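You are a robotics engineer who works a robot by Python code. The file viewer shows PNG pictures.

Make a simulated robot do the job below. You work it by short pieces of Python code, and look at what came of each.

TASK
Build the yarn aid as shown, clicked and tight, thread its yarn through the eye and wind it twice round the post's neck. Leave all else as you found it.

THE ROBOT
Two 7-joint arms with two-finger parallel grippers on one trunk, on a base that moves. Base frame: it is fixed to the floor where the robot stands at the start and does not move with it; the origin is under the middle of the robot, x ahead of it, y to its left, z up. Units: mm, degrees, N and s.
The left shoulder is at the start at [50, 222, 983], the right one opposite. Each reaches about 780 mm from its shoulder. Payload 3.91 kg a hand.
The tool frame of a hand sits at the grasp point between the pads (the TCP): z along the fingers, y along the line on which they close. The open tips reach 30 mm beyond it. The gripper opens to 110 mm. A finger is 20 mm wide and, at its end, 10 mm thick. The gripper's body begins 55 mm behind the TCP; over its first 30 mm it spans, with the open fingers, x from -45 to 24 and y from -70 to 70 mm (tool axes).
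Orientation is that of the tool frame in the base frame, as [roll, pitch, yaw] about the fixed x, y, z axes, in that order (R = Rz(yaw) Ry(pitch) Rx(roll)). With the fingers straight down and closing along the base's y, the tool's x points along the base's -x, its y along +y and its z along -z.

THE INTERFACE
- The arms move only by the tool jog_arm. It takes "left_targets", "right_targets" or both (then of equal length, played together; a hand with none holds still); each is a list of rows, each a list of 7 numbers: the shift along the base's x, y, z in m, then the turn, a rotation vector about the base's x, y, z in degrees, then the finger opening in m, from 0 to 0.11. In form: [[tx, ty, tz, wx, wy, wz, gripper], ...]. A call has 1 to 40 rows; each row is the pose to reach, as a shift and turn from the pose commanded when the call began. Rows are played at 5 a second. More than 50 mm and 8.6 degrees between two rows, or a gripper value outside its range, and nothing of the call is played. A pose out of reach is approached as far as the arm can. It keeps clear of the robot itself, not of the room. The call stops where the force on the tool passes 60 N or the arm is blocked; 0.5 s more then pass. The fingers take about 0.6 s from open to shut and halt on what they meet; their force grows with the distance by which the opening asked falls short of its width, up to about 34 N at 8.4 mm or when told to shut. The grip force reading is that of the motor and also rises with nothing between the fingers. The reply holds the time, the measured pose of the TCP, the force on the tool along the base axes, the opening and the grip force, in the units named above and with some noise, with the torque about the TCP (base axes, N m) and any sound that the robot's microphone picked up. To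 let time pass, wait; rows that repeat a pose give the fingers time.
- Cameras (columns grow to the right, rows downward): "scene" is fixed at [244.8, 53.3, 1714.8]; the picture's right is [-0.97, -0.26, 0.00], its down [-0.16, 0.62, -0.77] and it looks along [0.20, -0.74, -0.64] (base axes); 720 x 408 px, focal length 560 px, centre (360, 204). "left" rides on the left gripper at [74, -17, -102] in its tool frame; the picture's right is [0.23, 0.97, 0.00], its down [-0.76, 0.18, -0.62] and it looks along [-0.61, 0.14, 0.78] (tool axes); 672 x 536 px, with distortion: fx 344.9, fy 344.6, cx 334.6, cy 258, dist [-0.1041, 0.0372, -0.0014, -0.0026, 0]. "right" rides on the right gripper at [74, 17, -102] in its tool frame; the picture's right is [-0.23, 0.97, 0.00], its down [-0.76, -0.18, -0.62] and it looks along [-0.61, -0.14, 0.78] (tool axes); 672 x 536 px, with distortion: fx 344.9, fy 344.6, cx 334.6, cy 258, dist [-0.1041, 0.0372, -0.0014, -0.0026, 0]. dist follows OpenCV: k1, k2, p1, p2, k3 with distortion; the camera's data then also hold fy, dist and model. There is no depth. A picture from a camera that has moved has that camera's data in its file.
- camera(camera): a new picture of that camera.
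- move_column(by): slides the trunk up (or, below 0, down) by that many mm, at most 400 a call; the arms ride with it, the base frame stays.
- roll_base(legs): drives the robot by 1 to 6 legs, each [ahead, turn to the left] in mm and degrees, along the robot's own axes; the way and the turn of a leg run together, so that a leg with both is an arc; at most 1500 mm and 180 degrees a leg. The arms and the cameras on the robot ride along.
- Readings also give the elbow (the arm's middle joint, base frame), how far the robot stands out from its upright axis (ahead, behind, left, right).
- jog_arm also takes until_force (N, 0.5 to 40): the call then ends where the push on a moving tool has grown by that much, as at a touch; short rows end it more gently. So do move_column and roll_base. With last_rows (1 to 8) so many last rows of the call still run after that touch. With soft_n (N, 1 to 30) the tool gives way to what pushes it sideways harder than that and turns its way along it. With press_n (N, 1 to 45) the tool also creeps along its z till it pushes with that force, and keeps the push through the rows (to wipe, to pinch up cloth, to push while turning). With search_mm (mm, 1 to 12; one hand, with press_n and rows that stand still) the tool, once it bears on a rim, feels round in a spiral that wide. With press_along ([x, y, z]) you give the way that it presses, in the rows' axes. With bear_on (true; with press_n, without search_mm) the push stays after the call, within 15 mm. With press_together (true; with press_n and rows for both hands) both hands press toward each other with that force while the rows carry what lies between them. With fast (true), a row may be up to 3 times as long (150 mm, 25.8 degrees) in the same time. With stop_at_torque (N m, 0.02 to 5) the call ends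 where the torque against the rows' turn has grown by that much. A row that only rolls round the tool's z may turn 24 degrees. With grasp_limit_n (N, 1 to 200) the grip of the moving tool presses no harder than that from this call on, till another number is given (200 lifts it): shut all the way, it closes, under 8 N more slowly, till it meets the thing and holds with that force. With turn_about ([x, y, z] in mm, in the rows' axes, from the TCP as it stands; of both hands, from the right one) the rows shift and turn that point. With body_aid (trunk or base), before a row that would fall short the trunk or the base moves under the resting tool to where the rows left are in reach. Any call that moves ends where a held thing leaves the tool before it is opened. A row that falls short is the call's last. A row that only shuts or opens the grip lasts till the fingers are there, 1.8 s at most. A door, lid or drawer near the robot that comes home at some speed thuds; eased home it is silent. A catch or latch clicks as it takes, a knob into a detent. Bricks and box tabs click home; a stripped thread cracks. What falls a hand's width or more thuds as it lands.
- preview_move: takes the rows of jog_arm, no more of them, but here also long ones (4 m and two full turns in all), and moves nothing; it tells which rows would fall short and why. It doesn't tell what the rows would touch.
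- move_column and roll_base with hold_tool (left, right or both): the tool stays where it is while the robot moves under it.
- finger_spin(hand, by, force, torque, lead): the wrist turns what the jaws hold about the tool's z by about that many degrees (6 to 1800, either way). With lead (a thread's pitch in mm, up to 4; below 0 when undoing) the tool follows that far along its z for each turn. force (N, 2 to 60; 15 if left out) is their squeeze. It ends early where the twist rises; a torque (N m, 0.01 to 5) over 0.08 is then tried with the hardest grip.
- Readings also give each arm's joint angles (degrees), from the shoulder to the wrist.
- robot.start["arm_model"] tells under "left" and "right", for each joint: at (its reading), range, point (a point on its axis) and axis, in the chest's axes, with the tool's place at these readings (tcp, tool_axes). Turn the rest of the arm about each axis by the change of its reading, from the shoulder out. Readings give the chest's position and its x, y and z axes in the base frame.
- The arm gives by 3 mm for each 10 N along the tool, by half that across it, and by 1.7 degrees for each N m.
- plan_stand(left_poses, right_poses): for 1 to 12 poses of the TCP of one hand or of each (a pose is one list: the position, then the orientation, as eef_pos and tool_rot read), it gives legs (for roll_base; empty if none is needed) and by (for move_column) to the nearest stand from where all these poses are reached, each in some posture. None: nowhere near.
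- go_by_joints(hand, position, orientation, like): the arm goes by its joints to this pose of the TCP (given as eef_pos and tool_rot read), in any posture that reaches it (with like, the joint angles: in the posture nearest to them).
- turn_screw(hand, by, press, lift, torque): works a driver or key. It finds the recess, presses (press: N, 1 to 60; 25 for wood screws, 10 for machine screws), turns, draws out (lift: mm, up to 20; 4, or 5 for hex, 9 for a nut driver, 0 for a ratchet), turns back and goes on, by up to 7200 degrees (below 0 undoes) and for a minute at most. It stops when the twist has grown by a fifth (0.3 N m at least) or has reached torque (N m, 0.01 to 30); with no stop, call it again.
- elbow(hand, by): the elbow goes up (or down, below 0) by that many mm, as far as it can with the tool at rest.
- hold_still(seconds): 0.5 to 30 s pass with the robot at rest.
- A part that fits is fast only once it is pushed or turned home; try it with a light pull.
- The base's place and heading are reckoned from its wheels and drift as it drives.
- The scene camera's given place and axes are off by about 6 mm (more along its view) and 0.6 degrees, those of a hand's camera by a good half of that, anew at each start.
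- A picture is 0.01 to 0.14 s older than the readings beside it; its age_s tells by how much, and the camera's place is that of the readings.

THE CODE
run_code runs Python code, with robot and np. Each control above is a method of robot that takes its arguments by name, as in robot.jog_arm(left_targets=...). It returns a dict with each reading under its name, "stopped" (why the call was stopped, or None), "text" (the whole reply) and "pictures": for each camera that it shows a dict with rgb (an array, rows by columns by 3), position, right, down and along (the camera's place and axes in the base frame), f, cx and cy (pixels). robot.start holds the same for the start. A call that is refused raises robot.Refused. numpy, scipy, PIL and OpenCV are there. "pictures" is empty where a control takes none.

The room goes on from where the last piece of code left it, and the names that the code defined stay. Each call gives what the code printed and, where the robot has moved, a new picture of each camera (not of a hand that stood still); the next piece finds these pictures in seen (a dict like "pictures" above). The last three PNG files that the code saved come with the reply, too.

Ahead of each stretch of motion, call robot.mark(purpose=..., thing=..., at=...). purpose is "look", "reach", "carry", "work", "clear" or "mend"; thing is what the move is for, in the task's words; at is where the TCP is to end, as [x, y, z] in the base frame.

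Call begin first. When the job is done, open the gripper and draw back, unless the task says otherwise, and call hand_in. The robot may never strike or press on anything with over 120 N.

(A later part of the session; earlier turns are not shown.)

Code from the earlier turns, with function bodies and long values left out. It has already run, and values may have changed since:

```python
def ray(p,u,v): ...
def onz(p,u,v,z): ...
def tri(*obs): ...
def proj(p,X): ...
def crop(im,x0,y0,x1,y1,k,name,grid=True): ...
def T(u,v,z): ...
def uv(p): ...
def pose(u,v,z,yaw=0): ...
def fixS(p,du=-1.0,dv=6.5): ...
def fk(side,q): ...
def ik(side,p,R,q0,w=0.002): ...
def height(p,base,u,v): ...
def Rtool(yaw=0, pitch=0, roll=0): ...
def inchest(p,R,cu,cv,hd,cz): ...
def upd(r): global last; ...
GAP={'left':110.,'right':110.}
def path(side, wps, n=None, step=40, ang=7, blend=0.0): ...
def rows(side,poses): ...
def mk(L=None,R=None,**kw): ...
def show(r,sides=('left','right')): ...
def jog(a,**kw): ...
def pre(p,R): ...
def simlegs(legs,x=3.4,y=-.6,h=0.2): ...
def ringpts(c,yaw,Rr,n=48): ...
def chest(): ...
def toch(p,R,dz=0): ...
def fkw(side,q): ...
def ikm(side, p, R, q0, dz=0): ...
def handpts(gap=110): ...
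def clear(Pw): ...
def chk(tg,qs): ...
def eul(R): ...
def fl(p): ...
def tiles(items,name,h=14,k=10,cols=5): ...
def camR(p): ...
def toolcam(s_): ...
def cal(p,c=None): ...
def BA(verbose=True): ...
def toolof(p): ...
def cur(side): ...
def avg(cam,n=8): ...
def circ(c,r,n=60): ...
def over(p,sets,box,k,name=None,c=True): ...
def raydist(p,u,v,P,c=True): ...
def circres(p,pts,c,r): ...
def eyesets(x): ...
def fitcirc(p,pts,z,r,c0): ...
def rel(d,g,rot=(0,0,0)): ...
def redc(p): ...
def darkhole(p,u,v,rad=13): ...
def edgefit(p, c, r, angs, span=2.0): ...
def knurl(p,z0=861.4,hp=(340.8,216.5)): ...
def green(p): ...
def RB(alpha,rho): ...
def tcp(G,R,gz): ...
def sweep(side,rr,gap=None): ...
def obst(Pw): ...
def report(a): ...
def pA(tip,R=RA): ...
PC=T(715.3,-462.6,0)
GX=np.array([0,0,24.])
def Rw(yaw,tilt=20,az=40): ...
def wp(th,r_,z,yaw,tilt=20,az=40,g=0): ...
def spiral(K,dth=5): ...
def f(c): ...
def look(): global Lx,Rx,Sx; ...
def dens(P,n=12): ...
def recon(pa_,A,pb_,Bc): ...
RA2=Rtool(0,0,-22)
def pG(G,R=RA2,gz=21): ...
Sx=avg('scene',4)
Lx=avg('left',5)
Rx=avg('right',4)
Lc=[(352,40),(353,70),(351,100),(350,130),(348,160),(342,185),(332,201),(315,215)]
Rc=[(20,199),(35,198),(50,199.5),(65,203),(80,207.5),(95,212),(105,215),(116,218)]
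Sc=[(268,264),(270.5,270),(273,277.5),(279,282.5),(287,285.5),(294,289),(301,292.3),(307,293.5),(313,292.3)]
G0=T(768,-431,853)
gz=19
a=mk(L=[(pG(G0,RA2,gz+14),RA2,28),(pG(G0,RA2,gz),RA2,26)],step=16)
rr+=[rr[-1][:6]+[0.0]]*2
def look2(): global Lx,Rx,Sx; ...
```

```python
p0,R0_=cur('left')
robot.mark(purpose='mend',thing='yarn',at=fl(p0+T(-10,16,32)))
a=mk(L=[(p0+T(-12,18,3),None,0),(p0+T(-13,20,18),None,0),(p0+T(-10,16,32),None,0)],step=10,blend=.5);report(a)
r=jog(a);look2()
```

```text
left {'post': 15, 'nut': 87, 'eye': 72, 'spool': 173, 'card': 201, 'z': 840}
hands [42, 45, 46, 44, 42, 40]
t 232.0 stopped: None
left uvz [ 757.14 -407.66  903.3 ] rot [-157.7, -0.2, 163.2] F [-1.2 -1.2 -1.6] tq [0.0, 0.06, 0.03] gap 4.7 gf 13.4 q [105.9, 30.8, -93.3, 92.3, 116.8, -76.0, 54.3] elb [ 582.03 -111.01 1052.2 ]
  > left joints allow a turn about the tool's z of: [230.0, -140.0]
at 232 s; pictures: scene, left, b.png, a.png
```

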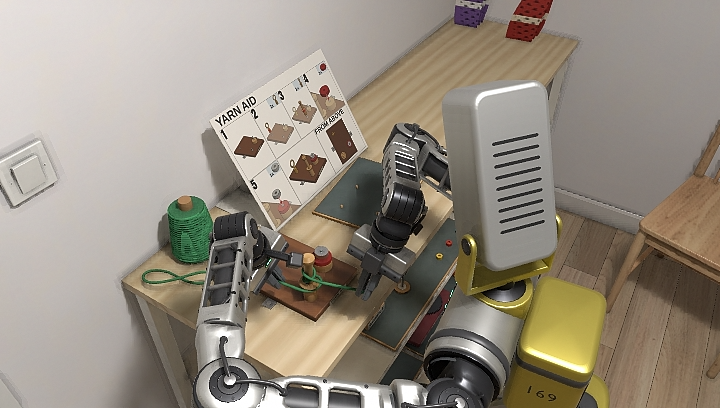

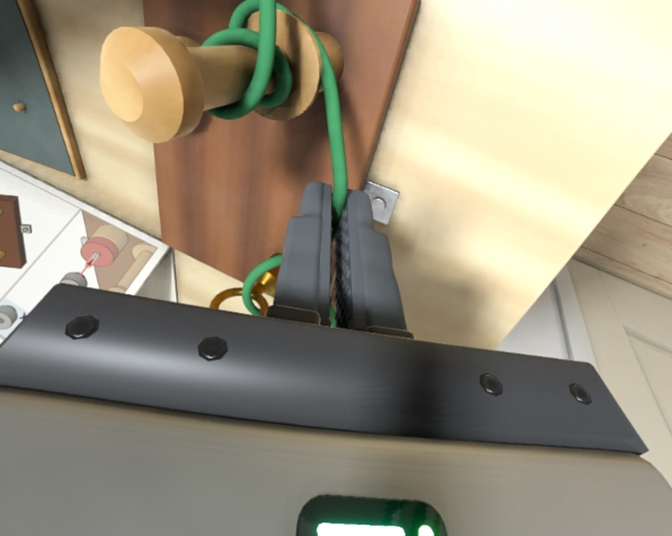

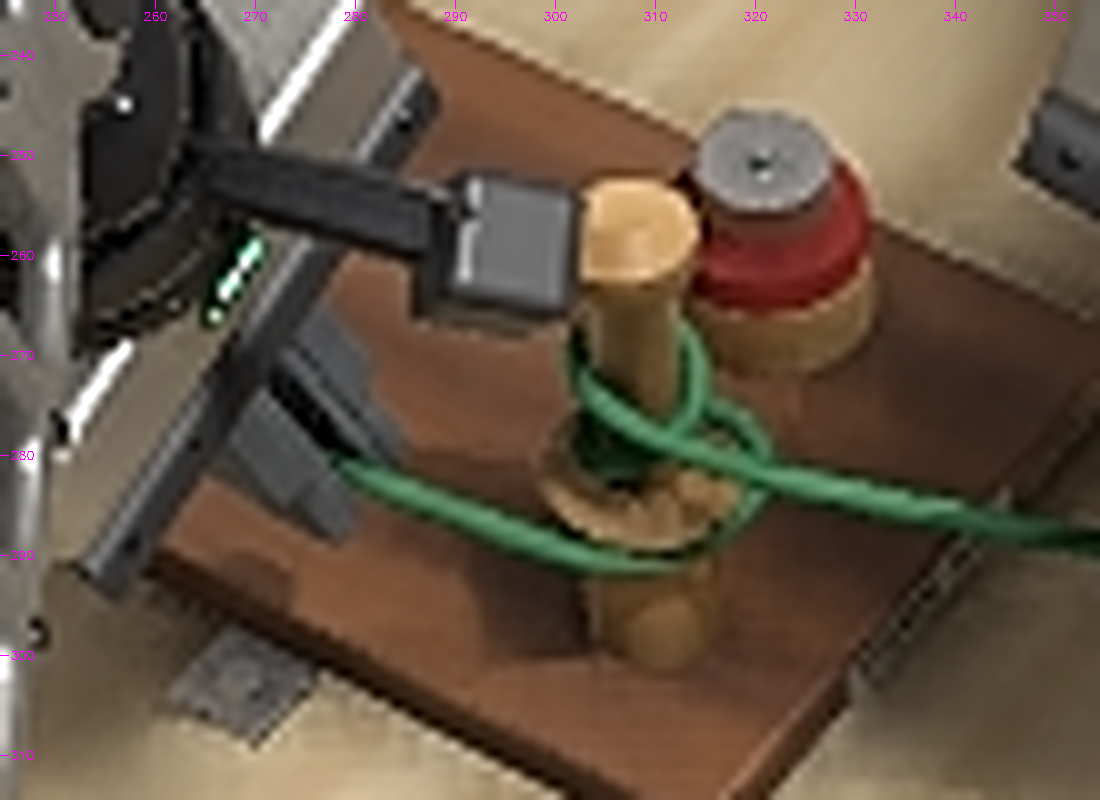

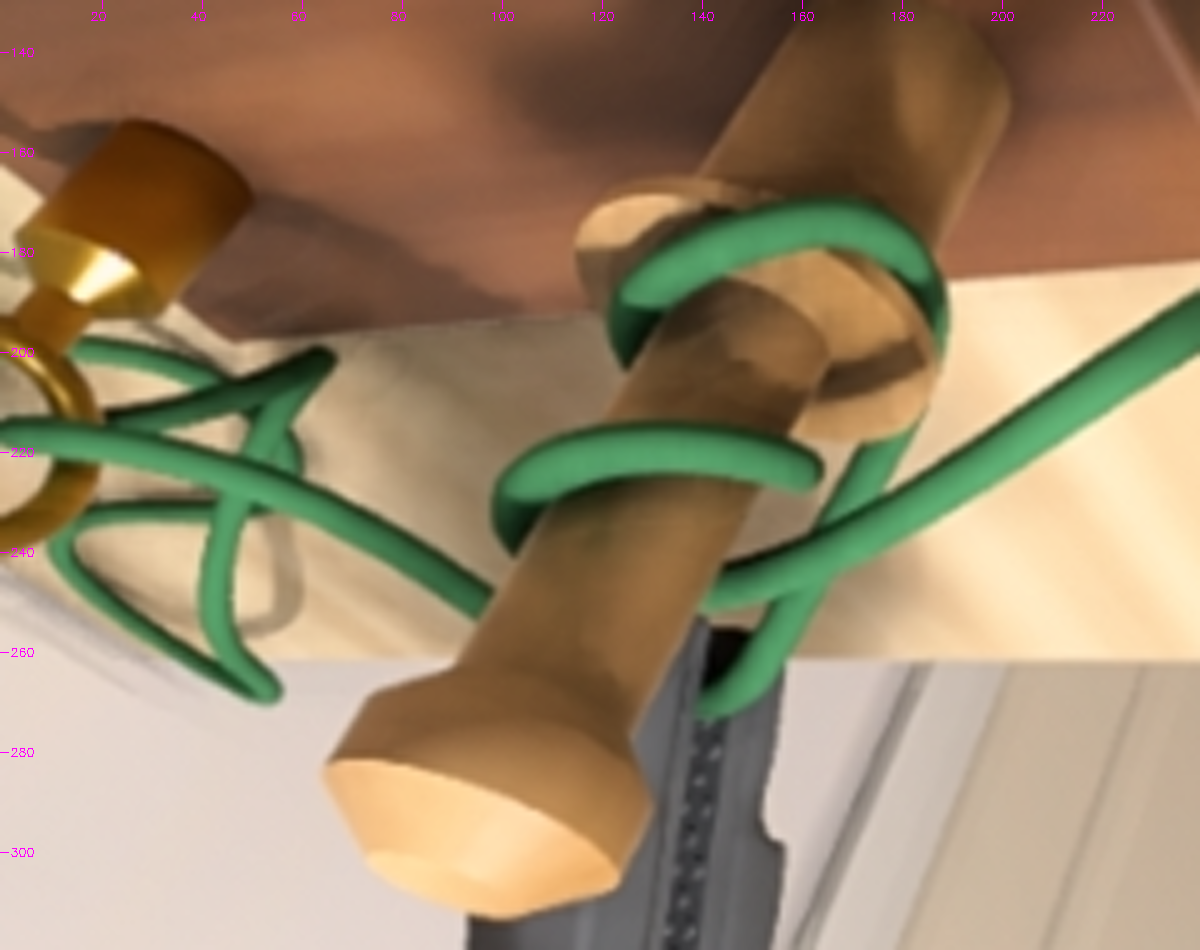

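```python
p0,R0_=cur('left')
robot.mark(purpose='mend',thing='yarn',at=fl(p0+T(-36,2,4)))
a=mk(L=[(p0+T(-20,0,-14),None,0),(p0+T(-36,2,-14),None,0),(p0+T(-38,3,4),None,0)],step=11,blend=.5);report(a);print(robot.preview_move(**a)['text'])
r=jog(a);look2()
```

```text
left {'post': 14, 'nut': 98, 'eye': 94, 'spool': 189, 'card': 224, 'z': 857}
hands [38, 38, 39, 39, 40, 41]
every row is in reach
t 233.6 stopped: None
left uvz [ 719.32 -403.83  906.3 ] rot [-157.6, -0.1, 163.2] F [ 0.5  -1.31 -1.2 ] tq [-0.02, -0.05, 0.03] gap 4.7 gf 13.4 q [107.1, 35.6, -92.1, 102.6, 116.2, -75.0, 60.1] elb [ 562.42  -87.58 1053.6 ]
  > left joints allow a turn about the tool's z of: [230.0, -140.0]
at 234 s; pictures: scene, left, b.png, a.png
```

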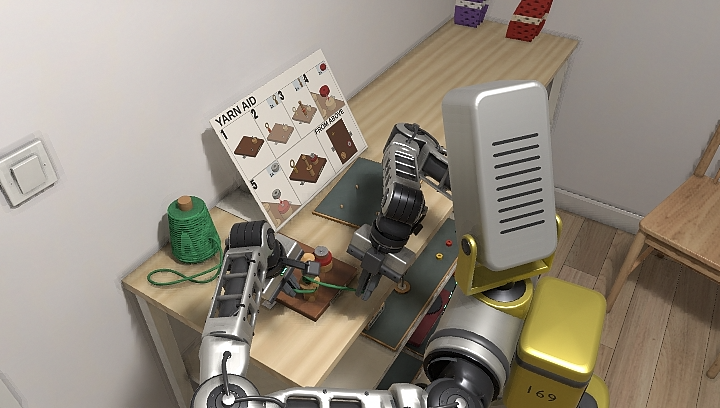

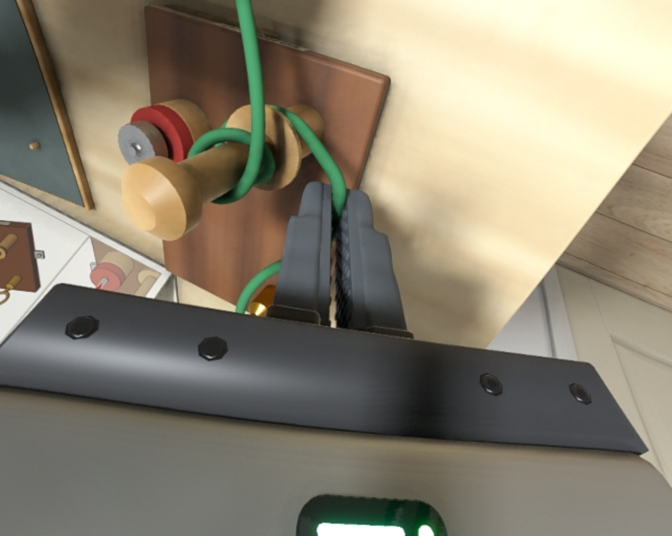

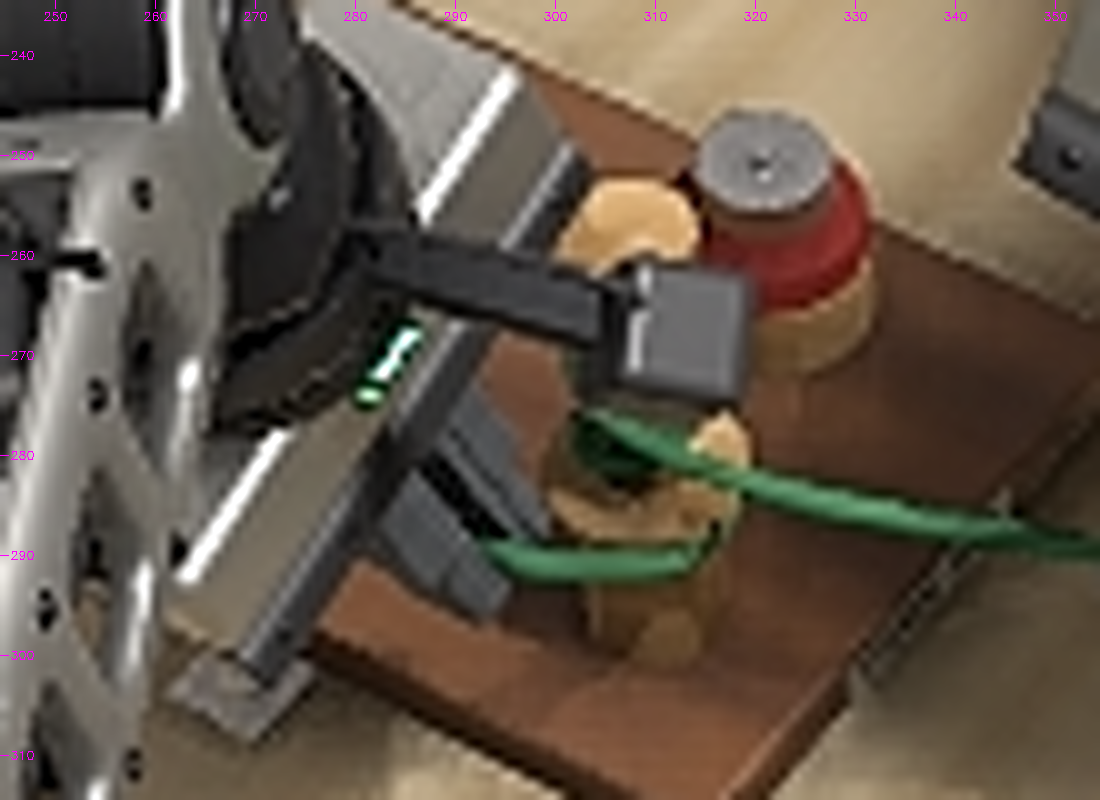

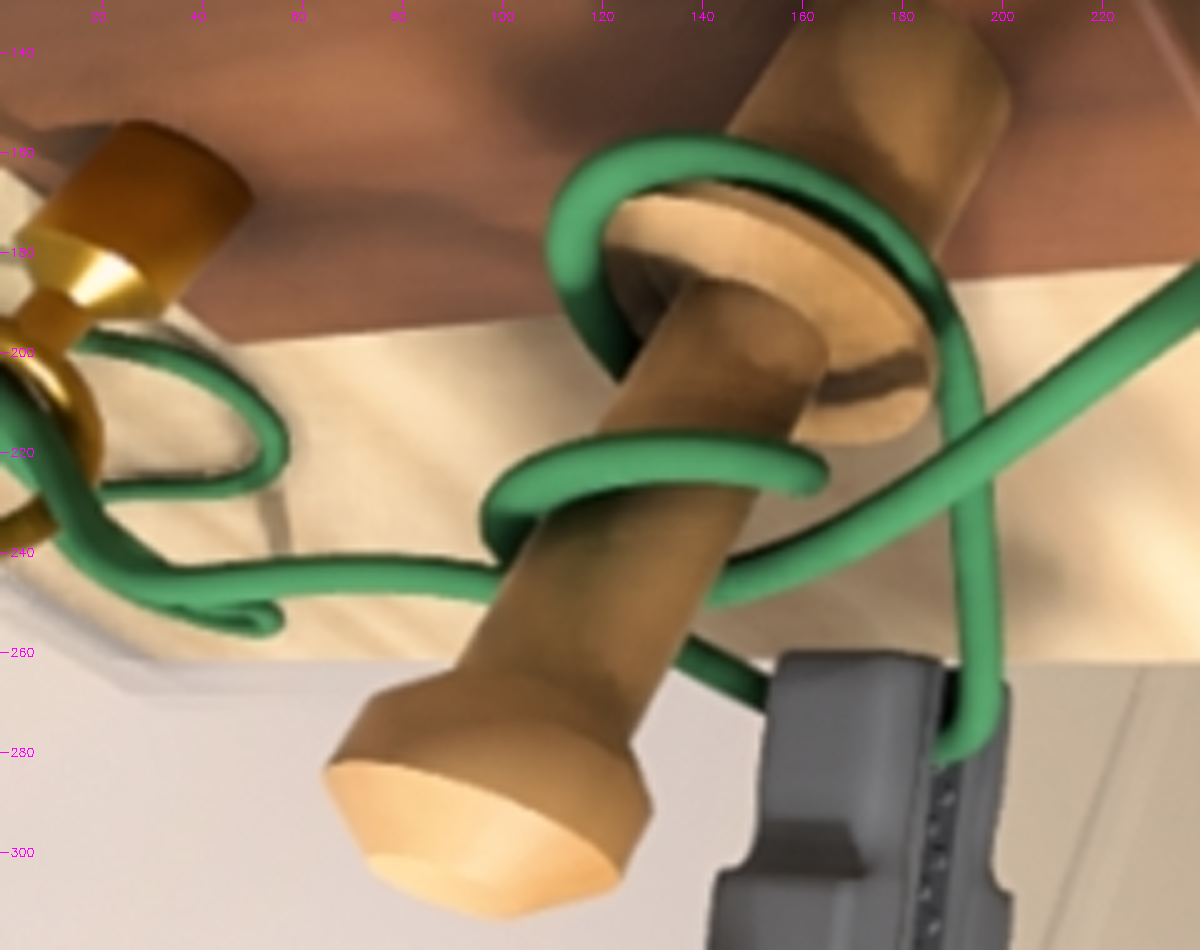

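```python
RA3=Rtool(0,0,-32)
K8=[(905,123,890,92,20,55),(925,113,892,93,22,62),(950,101,895,93,24,70)]
Lw=[(pG(T(700,-415,872),RA2,19),RA2,0),(pG(T(680,-422,868),Rtool(0,0,-27),19),Rtool(0,0,-27),0),(pG(T(664,-434,872),RA3,19),RA3,0)]
a=mk(L=Lw,R=spiral(K8),step=12,ang=7,blend=.5);report(a);print(len(a['left_targets']),robot.preview_move(**a)['text'])
```

```text
left {'post': 12, 'nut': 102, 'eye': 129, 'spool': 227, 'card': 252, 'z': 854}
right {'post': 70, 'nut': 71, 'eye': 192, 'spool': 290, 'card': 253, 'z': 880}
hands [46, 43, 44, 51, 59, 66, 71, 76]
8 right hand would fall short: row 7, 8 (row 7: joint 7 at its end (1 is at the shoulder); short by 7.0 mm and 1.0 degrees; another posture of the arm reaches the last pose; with body_aid the robot looks for a place from which the rows are in reach)
at 234 s; pictures: scene
```

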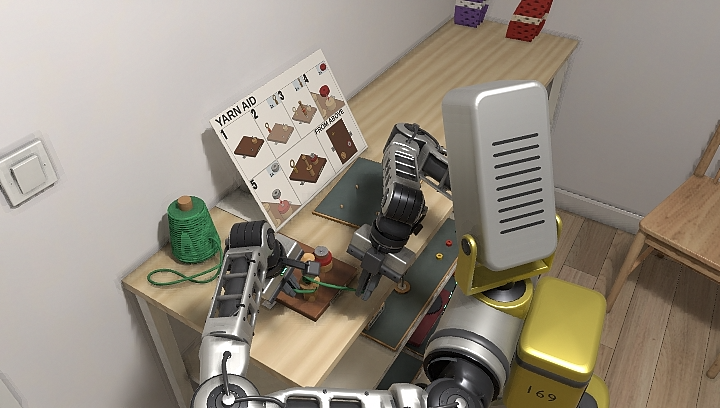

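```python
K8=[(905,123,890,92,20,55),(925,111,892,87,22,62),(950,98,896,80,24,70)]
a=mk(L=Lw,R=spiral(K8),step=12,ang=7,blend=.5);report(a);t=robot.preview_move(**a)['text'];print(t)
if t.startswith('every'):
    robot.mark(purpose='mend',thing='yarn',at=fl(Lw[-1][0]))
    r=jog(a)
    Sx=avg('scene',4);Lx=avg('left',4);Rx=avg('right',4)
    c=proj(cal(Rx),T(715,-462,875))[0].astype(int);crop(Rx,max(0,c[0]-120),c[1]-110,c[0]+120,c[1]+80,5,'a.png')
    c=proj(cal(Lx),T(715,-462,875))[0].astype(int);crop(Lx,max(0,c[0]-120),max(0,c[1]-110),c[0]+120,c[1]+80,5,'b.png')
```

```text
left {'post': 12, 'nut': 102, 'eye': 129, 'spool': 227, 'card': 252, 'z': 854}
right {'post': 68, 'nut': 71, 'eye': 185, 'spool': 282, 'card': 254, 'z': 880}
hands [45, 42, 46, 55, 63, 68, 71, 72]
every row is in reach
t 236.0 stopped: None
left uvz [ 663.74 -424.89  889.2 ] rot [-148.1, -0.1, 163.3] F [ 0.19  0.06 -0.1 ] tq [0.01, -0.02, -0.01] gap 4.7 gf 13.2 q [103.2, 42.5, -91.2, 117.9, 114.4, -62.6, 66.8] elb [ 546.53  -63.34 1036.3 ]
right uvz [ 647.36 -549.86  919.5 ] rot [-175.6, 23.8, -115.7] F [-0.91 -0.8   0.7 ] tq [0.02, 0.0, 0.03] gap 4.4 gf 21.1 q [87.2, 45.5, -60.4, 132.1, -82.3, 89.5, -166.2] elb [ 630.96 -889.29  979.2 ]
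  > left joints allow a turn about the tool's z of: [240.0, -140.0]
  > right joints allow a turn about the tool's z of: [340.0, 0.0]
at 236 s; pictures: scene, right, left, a.png, b.png
```

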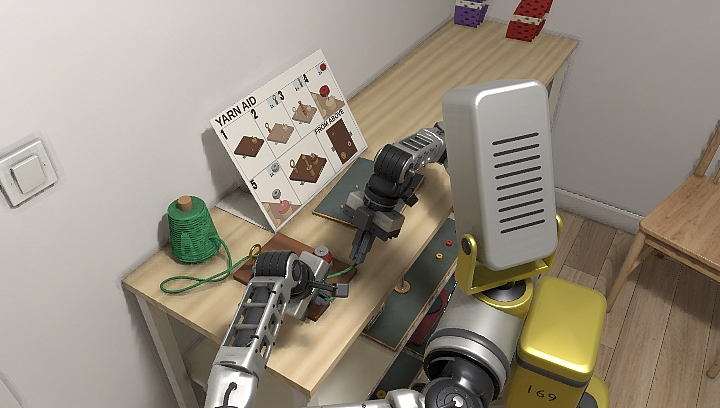

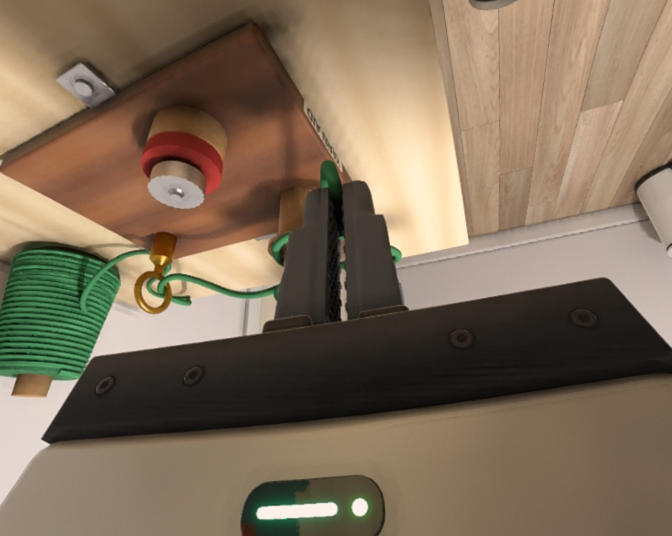

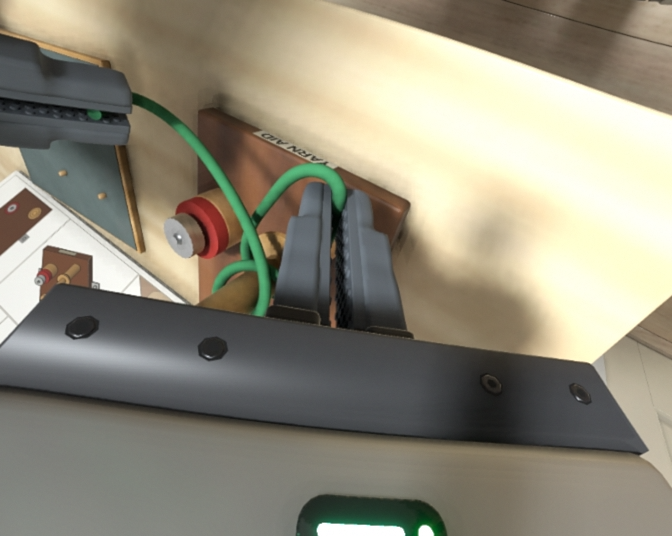

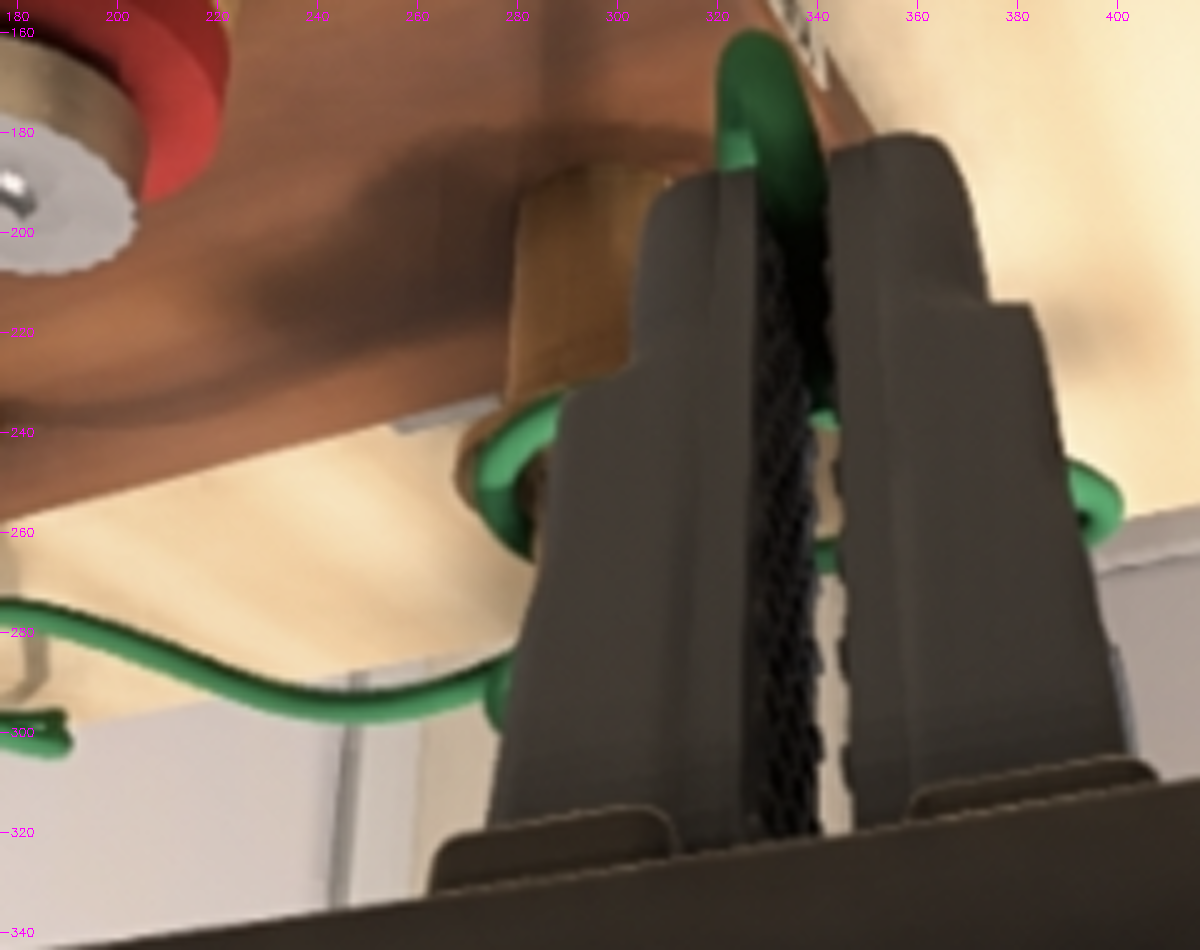

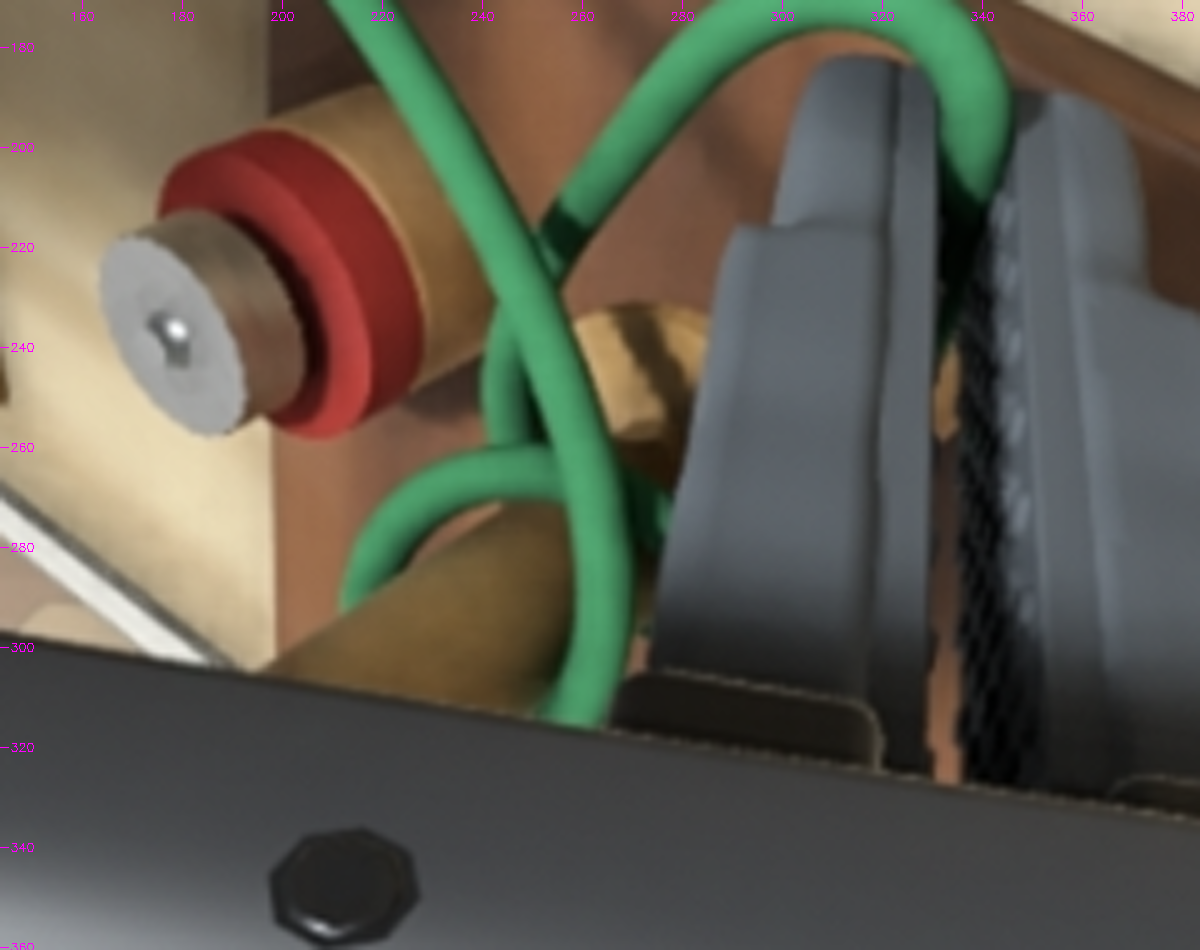

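```python
def GA(th,r_,z): return PC+T(r_*np.cos(np.radians(th)),r_*np.sin(np.radians(th)),z)
def wa(th,r_,z,yaw,roll):
    R=Rtool(yaw,0,roll);return (pG(GA(th,r_,z),R,19),R,0)
Lw=[wa(143,70,888,4,-32),wa(128,82,893,12,-30),wa(108,86,893,18,-27),wa(88,86,892,20,-24),wa(68,84,890,18,-22)]
K9=[(950,98,896,80,24,70),(925,111,892,87,22,62),(905,122,890,90,20,55)]
Rw9=[wp(*k) for k in K9[1:]]
a=mk(L=Lw,R=Rw9,step=15,ang=7,blend=.5);report(a);t=robot.preview_move(**a)['text'];print(t)
def look3():
    global Sx,Lx,Rx
    Sx=avg('scene',4);Lx=avg('left',4);Rx=avg('right',4)
    c=proj(cal(Rx),T(715,-462,875))[0].astype(int);crop(Rx,max(0,c[0]-130),max(0,c[1]-100),c[0]+110,c[1]+90,5,'a.png')
    crop(Sx,210,225,370,335,7,'b.png')
if t.startswith('every'):
    robot.mark(purpose='mend',thing='yarn',at=fl(Lw[-1][0]))
    r=jog(a);look3()
```

```text
left {'post': 33, 'nut': 113, 'eye': 105, 'spool': 192, 'card': 251, 'z': 867}
right {'post': 69, 'nut': 79, 'eye': 191, 'spool': 290, 'card': 262, 'z': 879}
hands [74, 79, 83, 84, 81, 76, 70, 57, 42]
every row is in reach
t 238.4 stopped: None
left uvz [ 744.79 -378.17  908.4 ] rot [-157.9, -0.1, -179.1] F [ 0.37 -0.2   0.3 ] tq [0.03, 0.0, 0.03] gap 4.7 gf 13.5 q [108.5, 38.3, -94.3, 102.0, 111.5, -72.7, 74.5] elb [ 551.79  -78.67 1059.8 ]
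right uvz [ 589.36 -479.21  912.1 ] rot [-167.9, 16.3, -105.2] F [0.99 0.19 0.5 ] tq [0.01, -0.02, 0.01] gap 4.4 gf 21.2 q [96.2, 23.1, -68.9, 133.5, -87.6, 93.9, -152.5] elb [ 676.5  -784.45 1018.6 ]
  > left joints allow a turn about the tool's z of: [250.0, -130.0]
  > right joints allow a turn about the tool's z of: [320.0, -20.0]
at 238 s; pictures: scene, right, left, a.png, b.png
```

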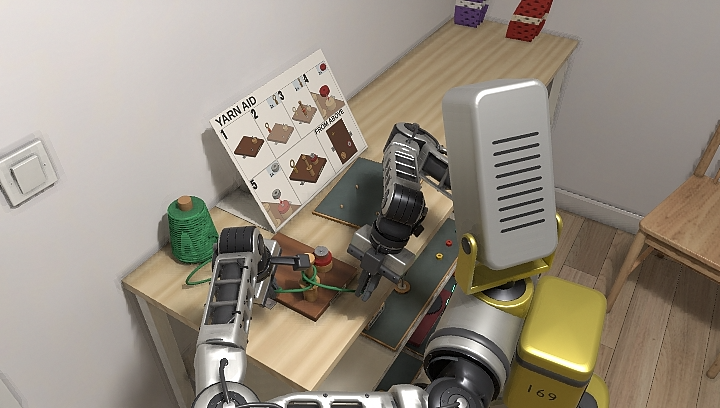

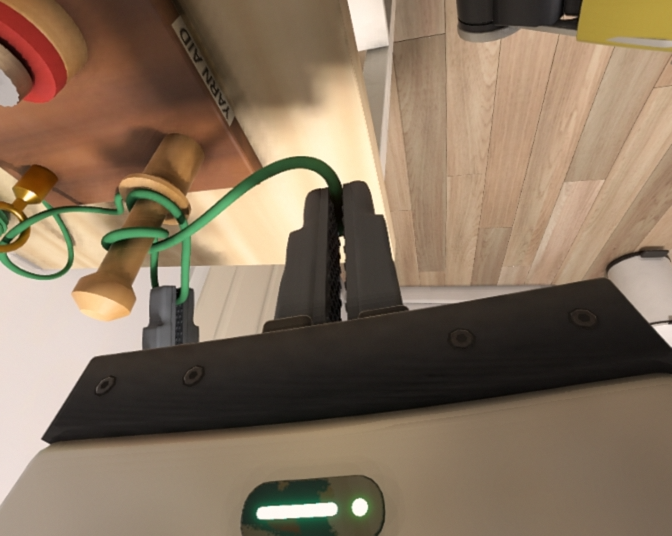

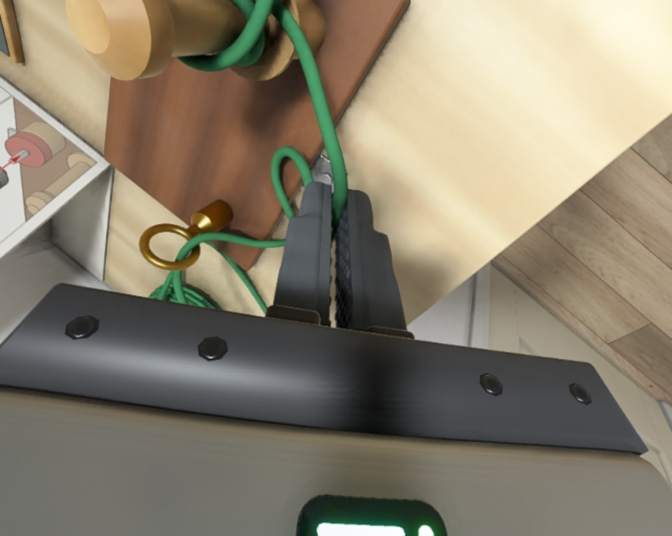

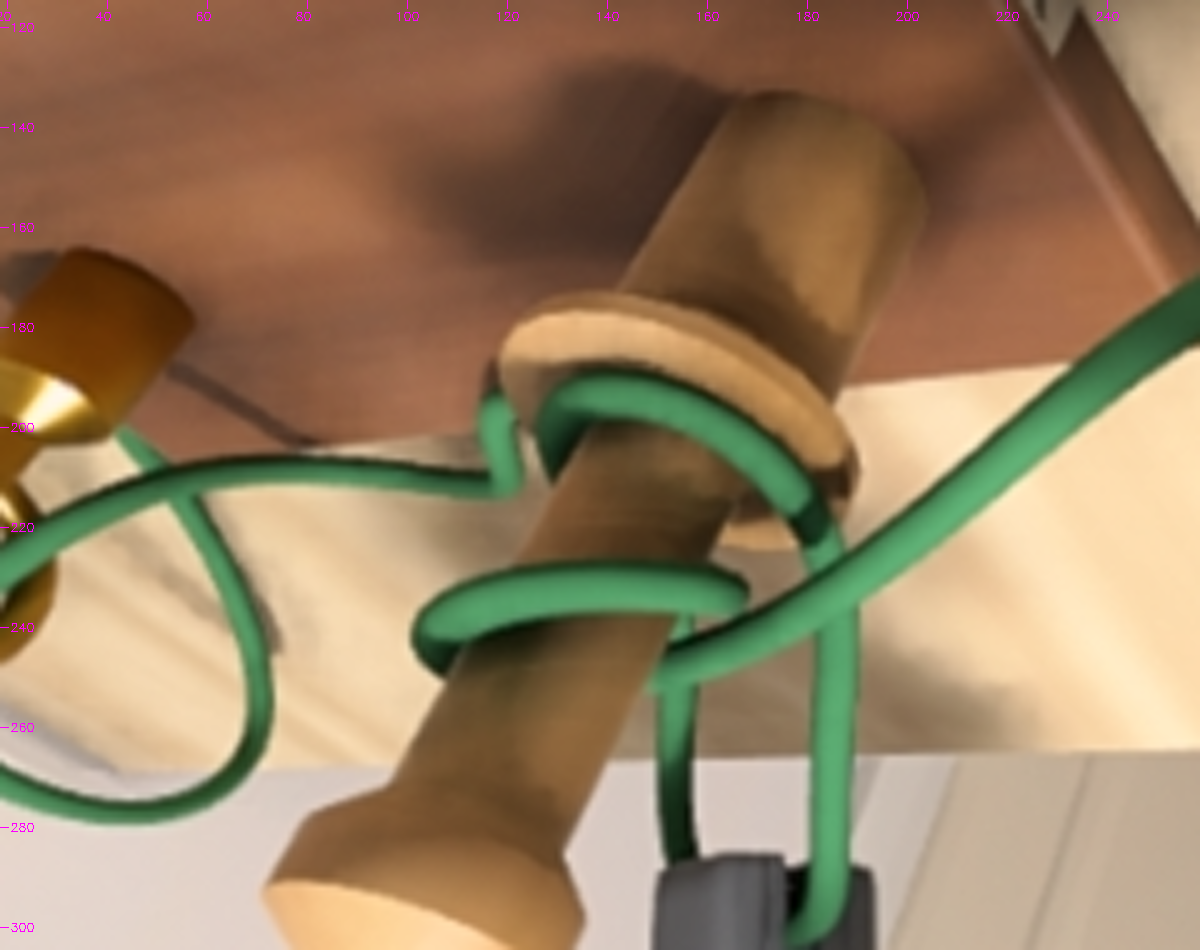

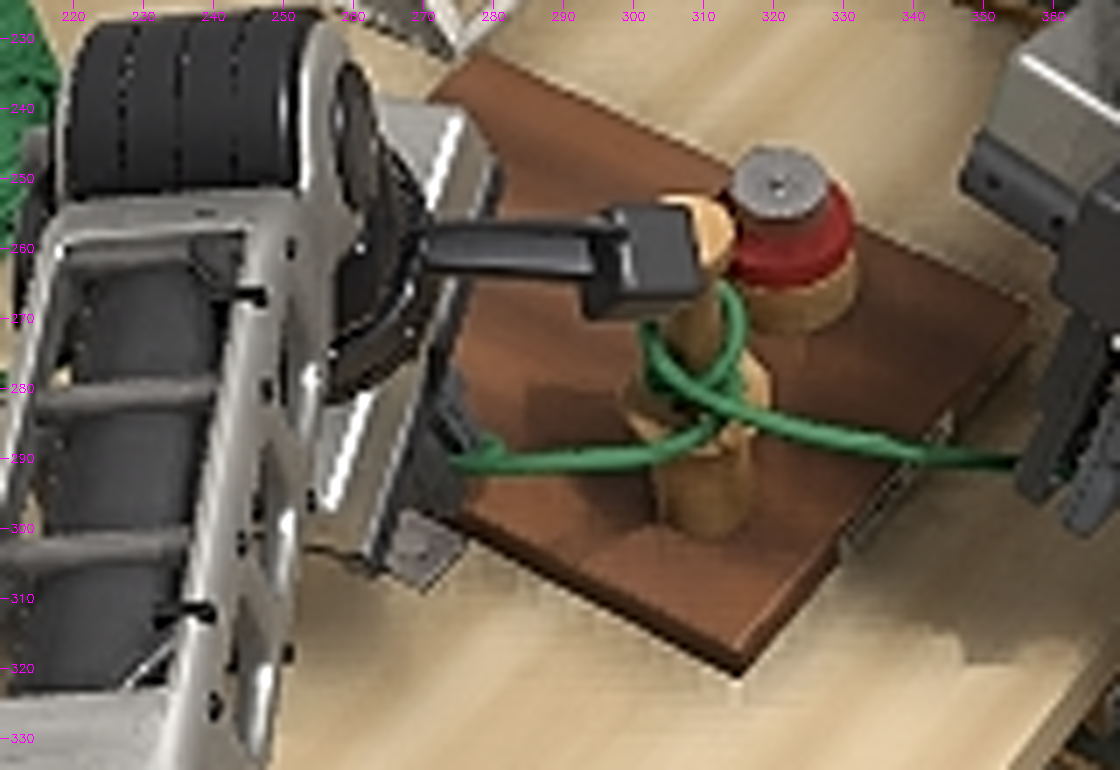

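```python
Lw=[wa(50,82,887,14,-22),wa(32,80,884,8,-22),wa(14,78,880,3,-22)]
a=mk(L=Lw,step=16,ang=7,blend=.5);report(a)
robot.mark(purpose='mend',thing='yarn',at=fl(Lw[-1][0]+T(12,0,0)))
r=jog(a)
r=jog({'left_targets':[rel((x,0.1*x,0),0) for x in(4,8,12,15,18,21,24)]},until_force=2.0)
look3();print(uv(cur('left')[0]+19*cur('left')[1][:,2]))
```

```text
left {'post': 46, 'nut': 78, 'eye': 51, 'spool': 148, 'card': 178, 'z': 865}
hands [39, 39, 41, 42, 44]
t 239.9 stopped: None
left uvz [ 788.13 -436.95  895.2 ] rot [-157.9, -0.3, 166.4] F [ 0.14 -0.48 -0.2 ] tq [0.03, -0.02, 0.0] gap 4.7 gf 13.3 q [104.0, 23.1, -93.3, 83.1, 115.0, -75.4, 55.8] elb [ 601.22 -145.85 1046.1 ]
  > left joints allow a turn about the tool's z of: [230.0, -140.0]
t 241.3 stopped: stopped in row 4 (left hand): the force on the tool changed by as much as was asked; the commanded pose now lies on the row's line, as far along as the tool got
left uvz [ 797.52 -435.17  895.2 ] rot [-157.9, -0.3, 166.5] F [-0.61 -0.39 -0.2 ] tq [0.0, -0.04, -0.02] gap 4.7 gf 13.5 q [103.5, 22.1, -93.0, 80.4, 114.8, -76.1, 54.4] elb [ 603.96 -147.32 1046.9 ]
  > left joints allow a turn about the tool's z of: [230.0, -140.0]
  > stopped in row 4 (left hand): the force on the tool changed by as much as was asked; the commanded pose now lies on the row's line, as far along as the tool got
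[ 799.25 -440.84  878.6 ]
at 241 s; pictures: scene, left, a.png, b.png
```

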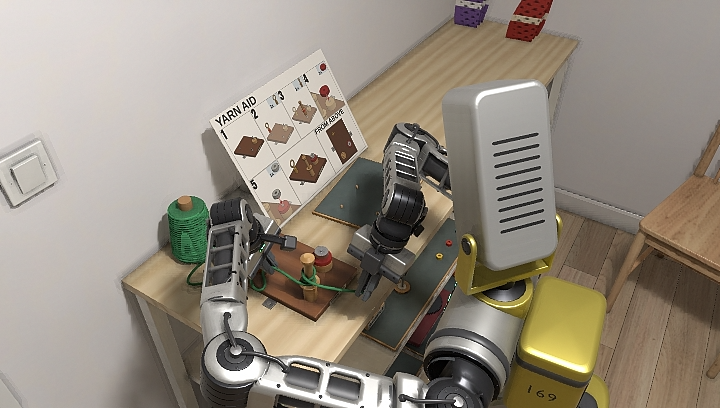

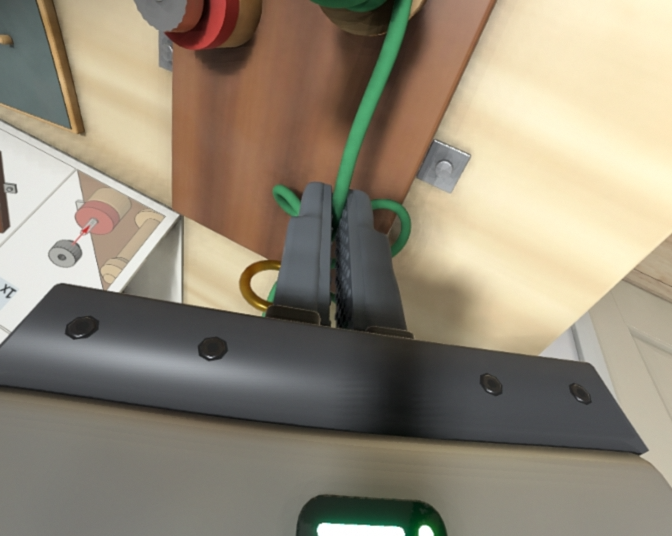

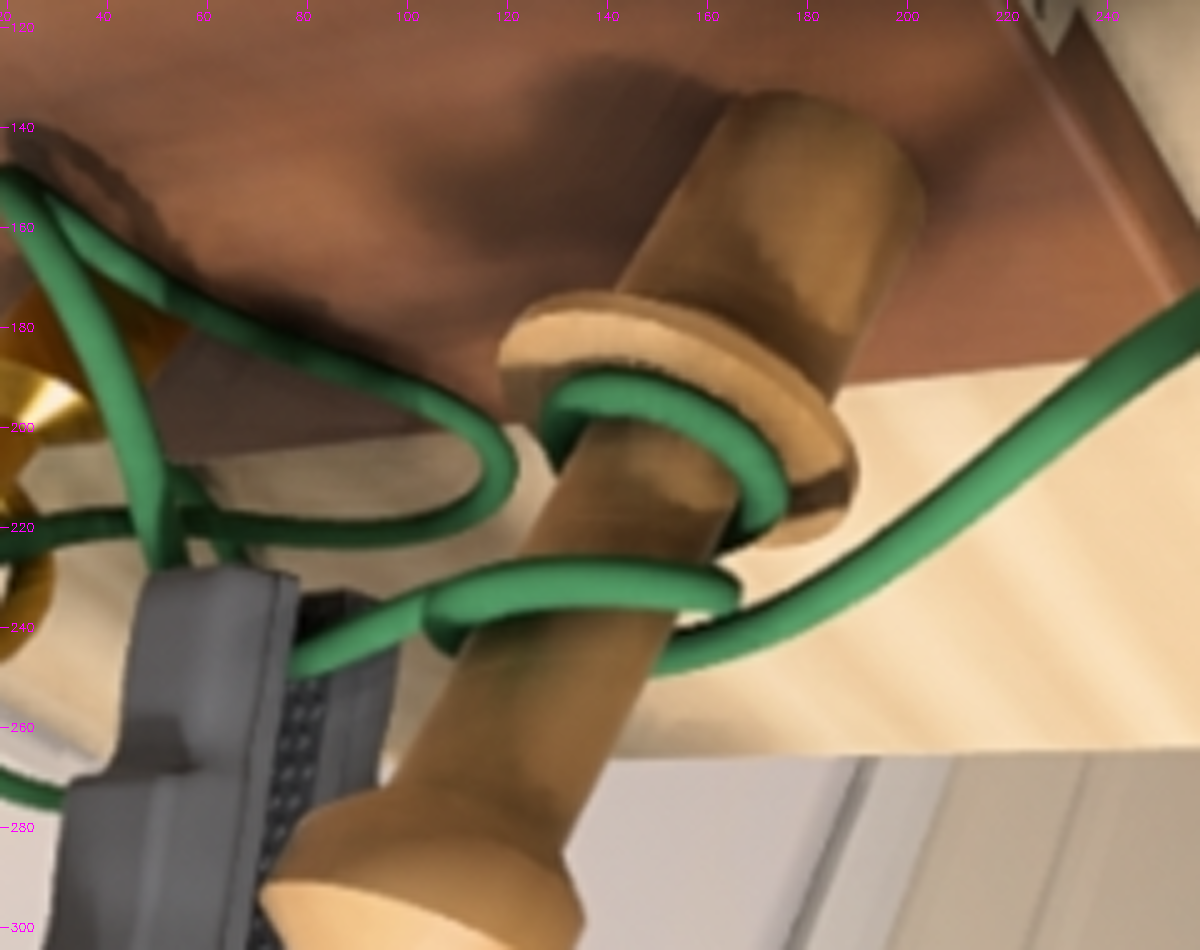

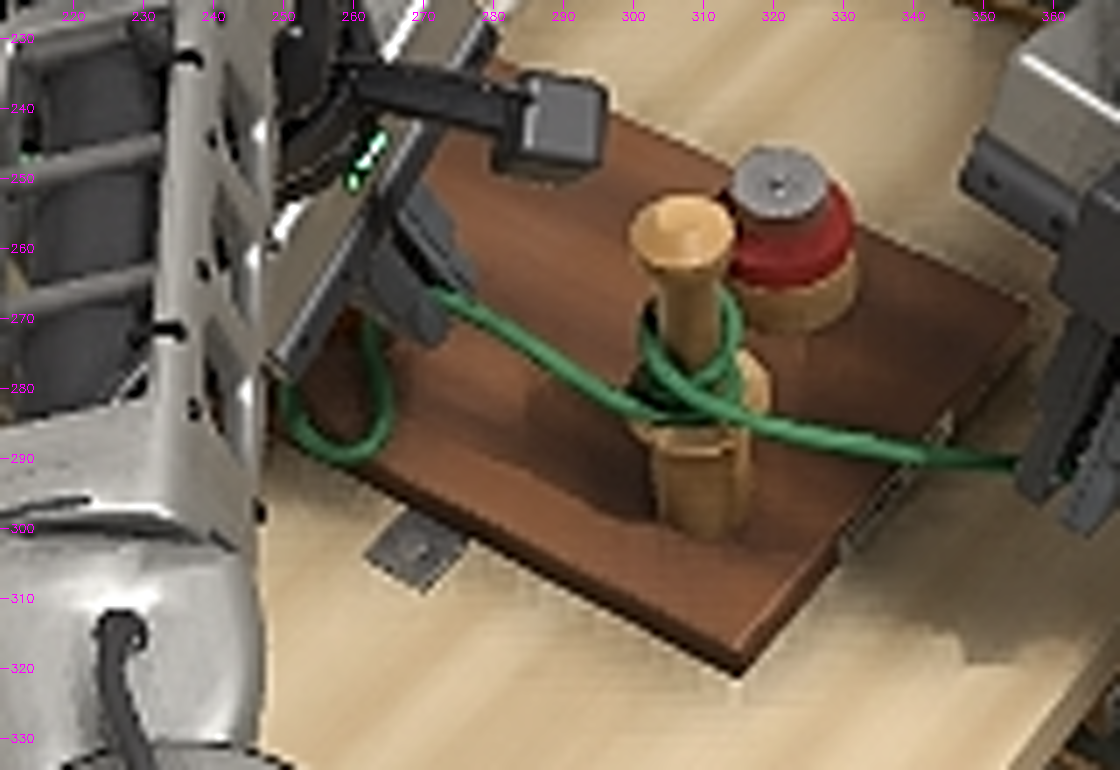

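```python
Sx=avg('scene',6);Lx=avg('left',6);Rx=avg('right',6)
crop(Sx,160,190,400,360,5,'a.png');crop(Lx,0,0,672,536,2,'b.png');crop(Rx,0,0,672,536,2,'c.png')
print(GX,GAP)
```

```text
[ 0.  0. 24.] {'left': 0.0, 'right': 0.0}
at 241 s; pictures: a.png, b.png, c.png
```

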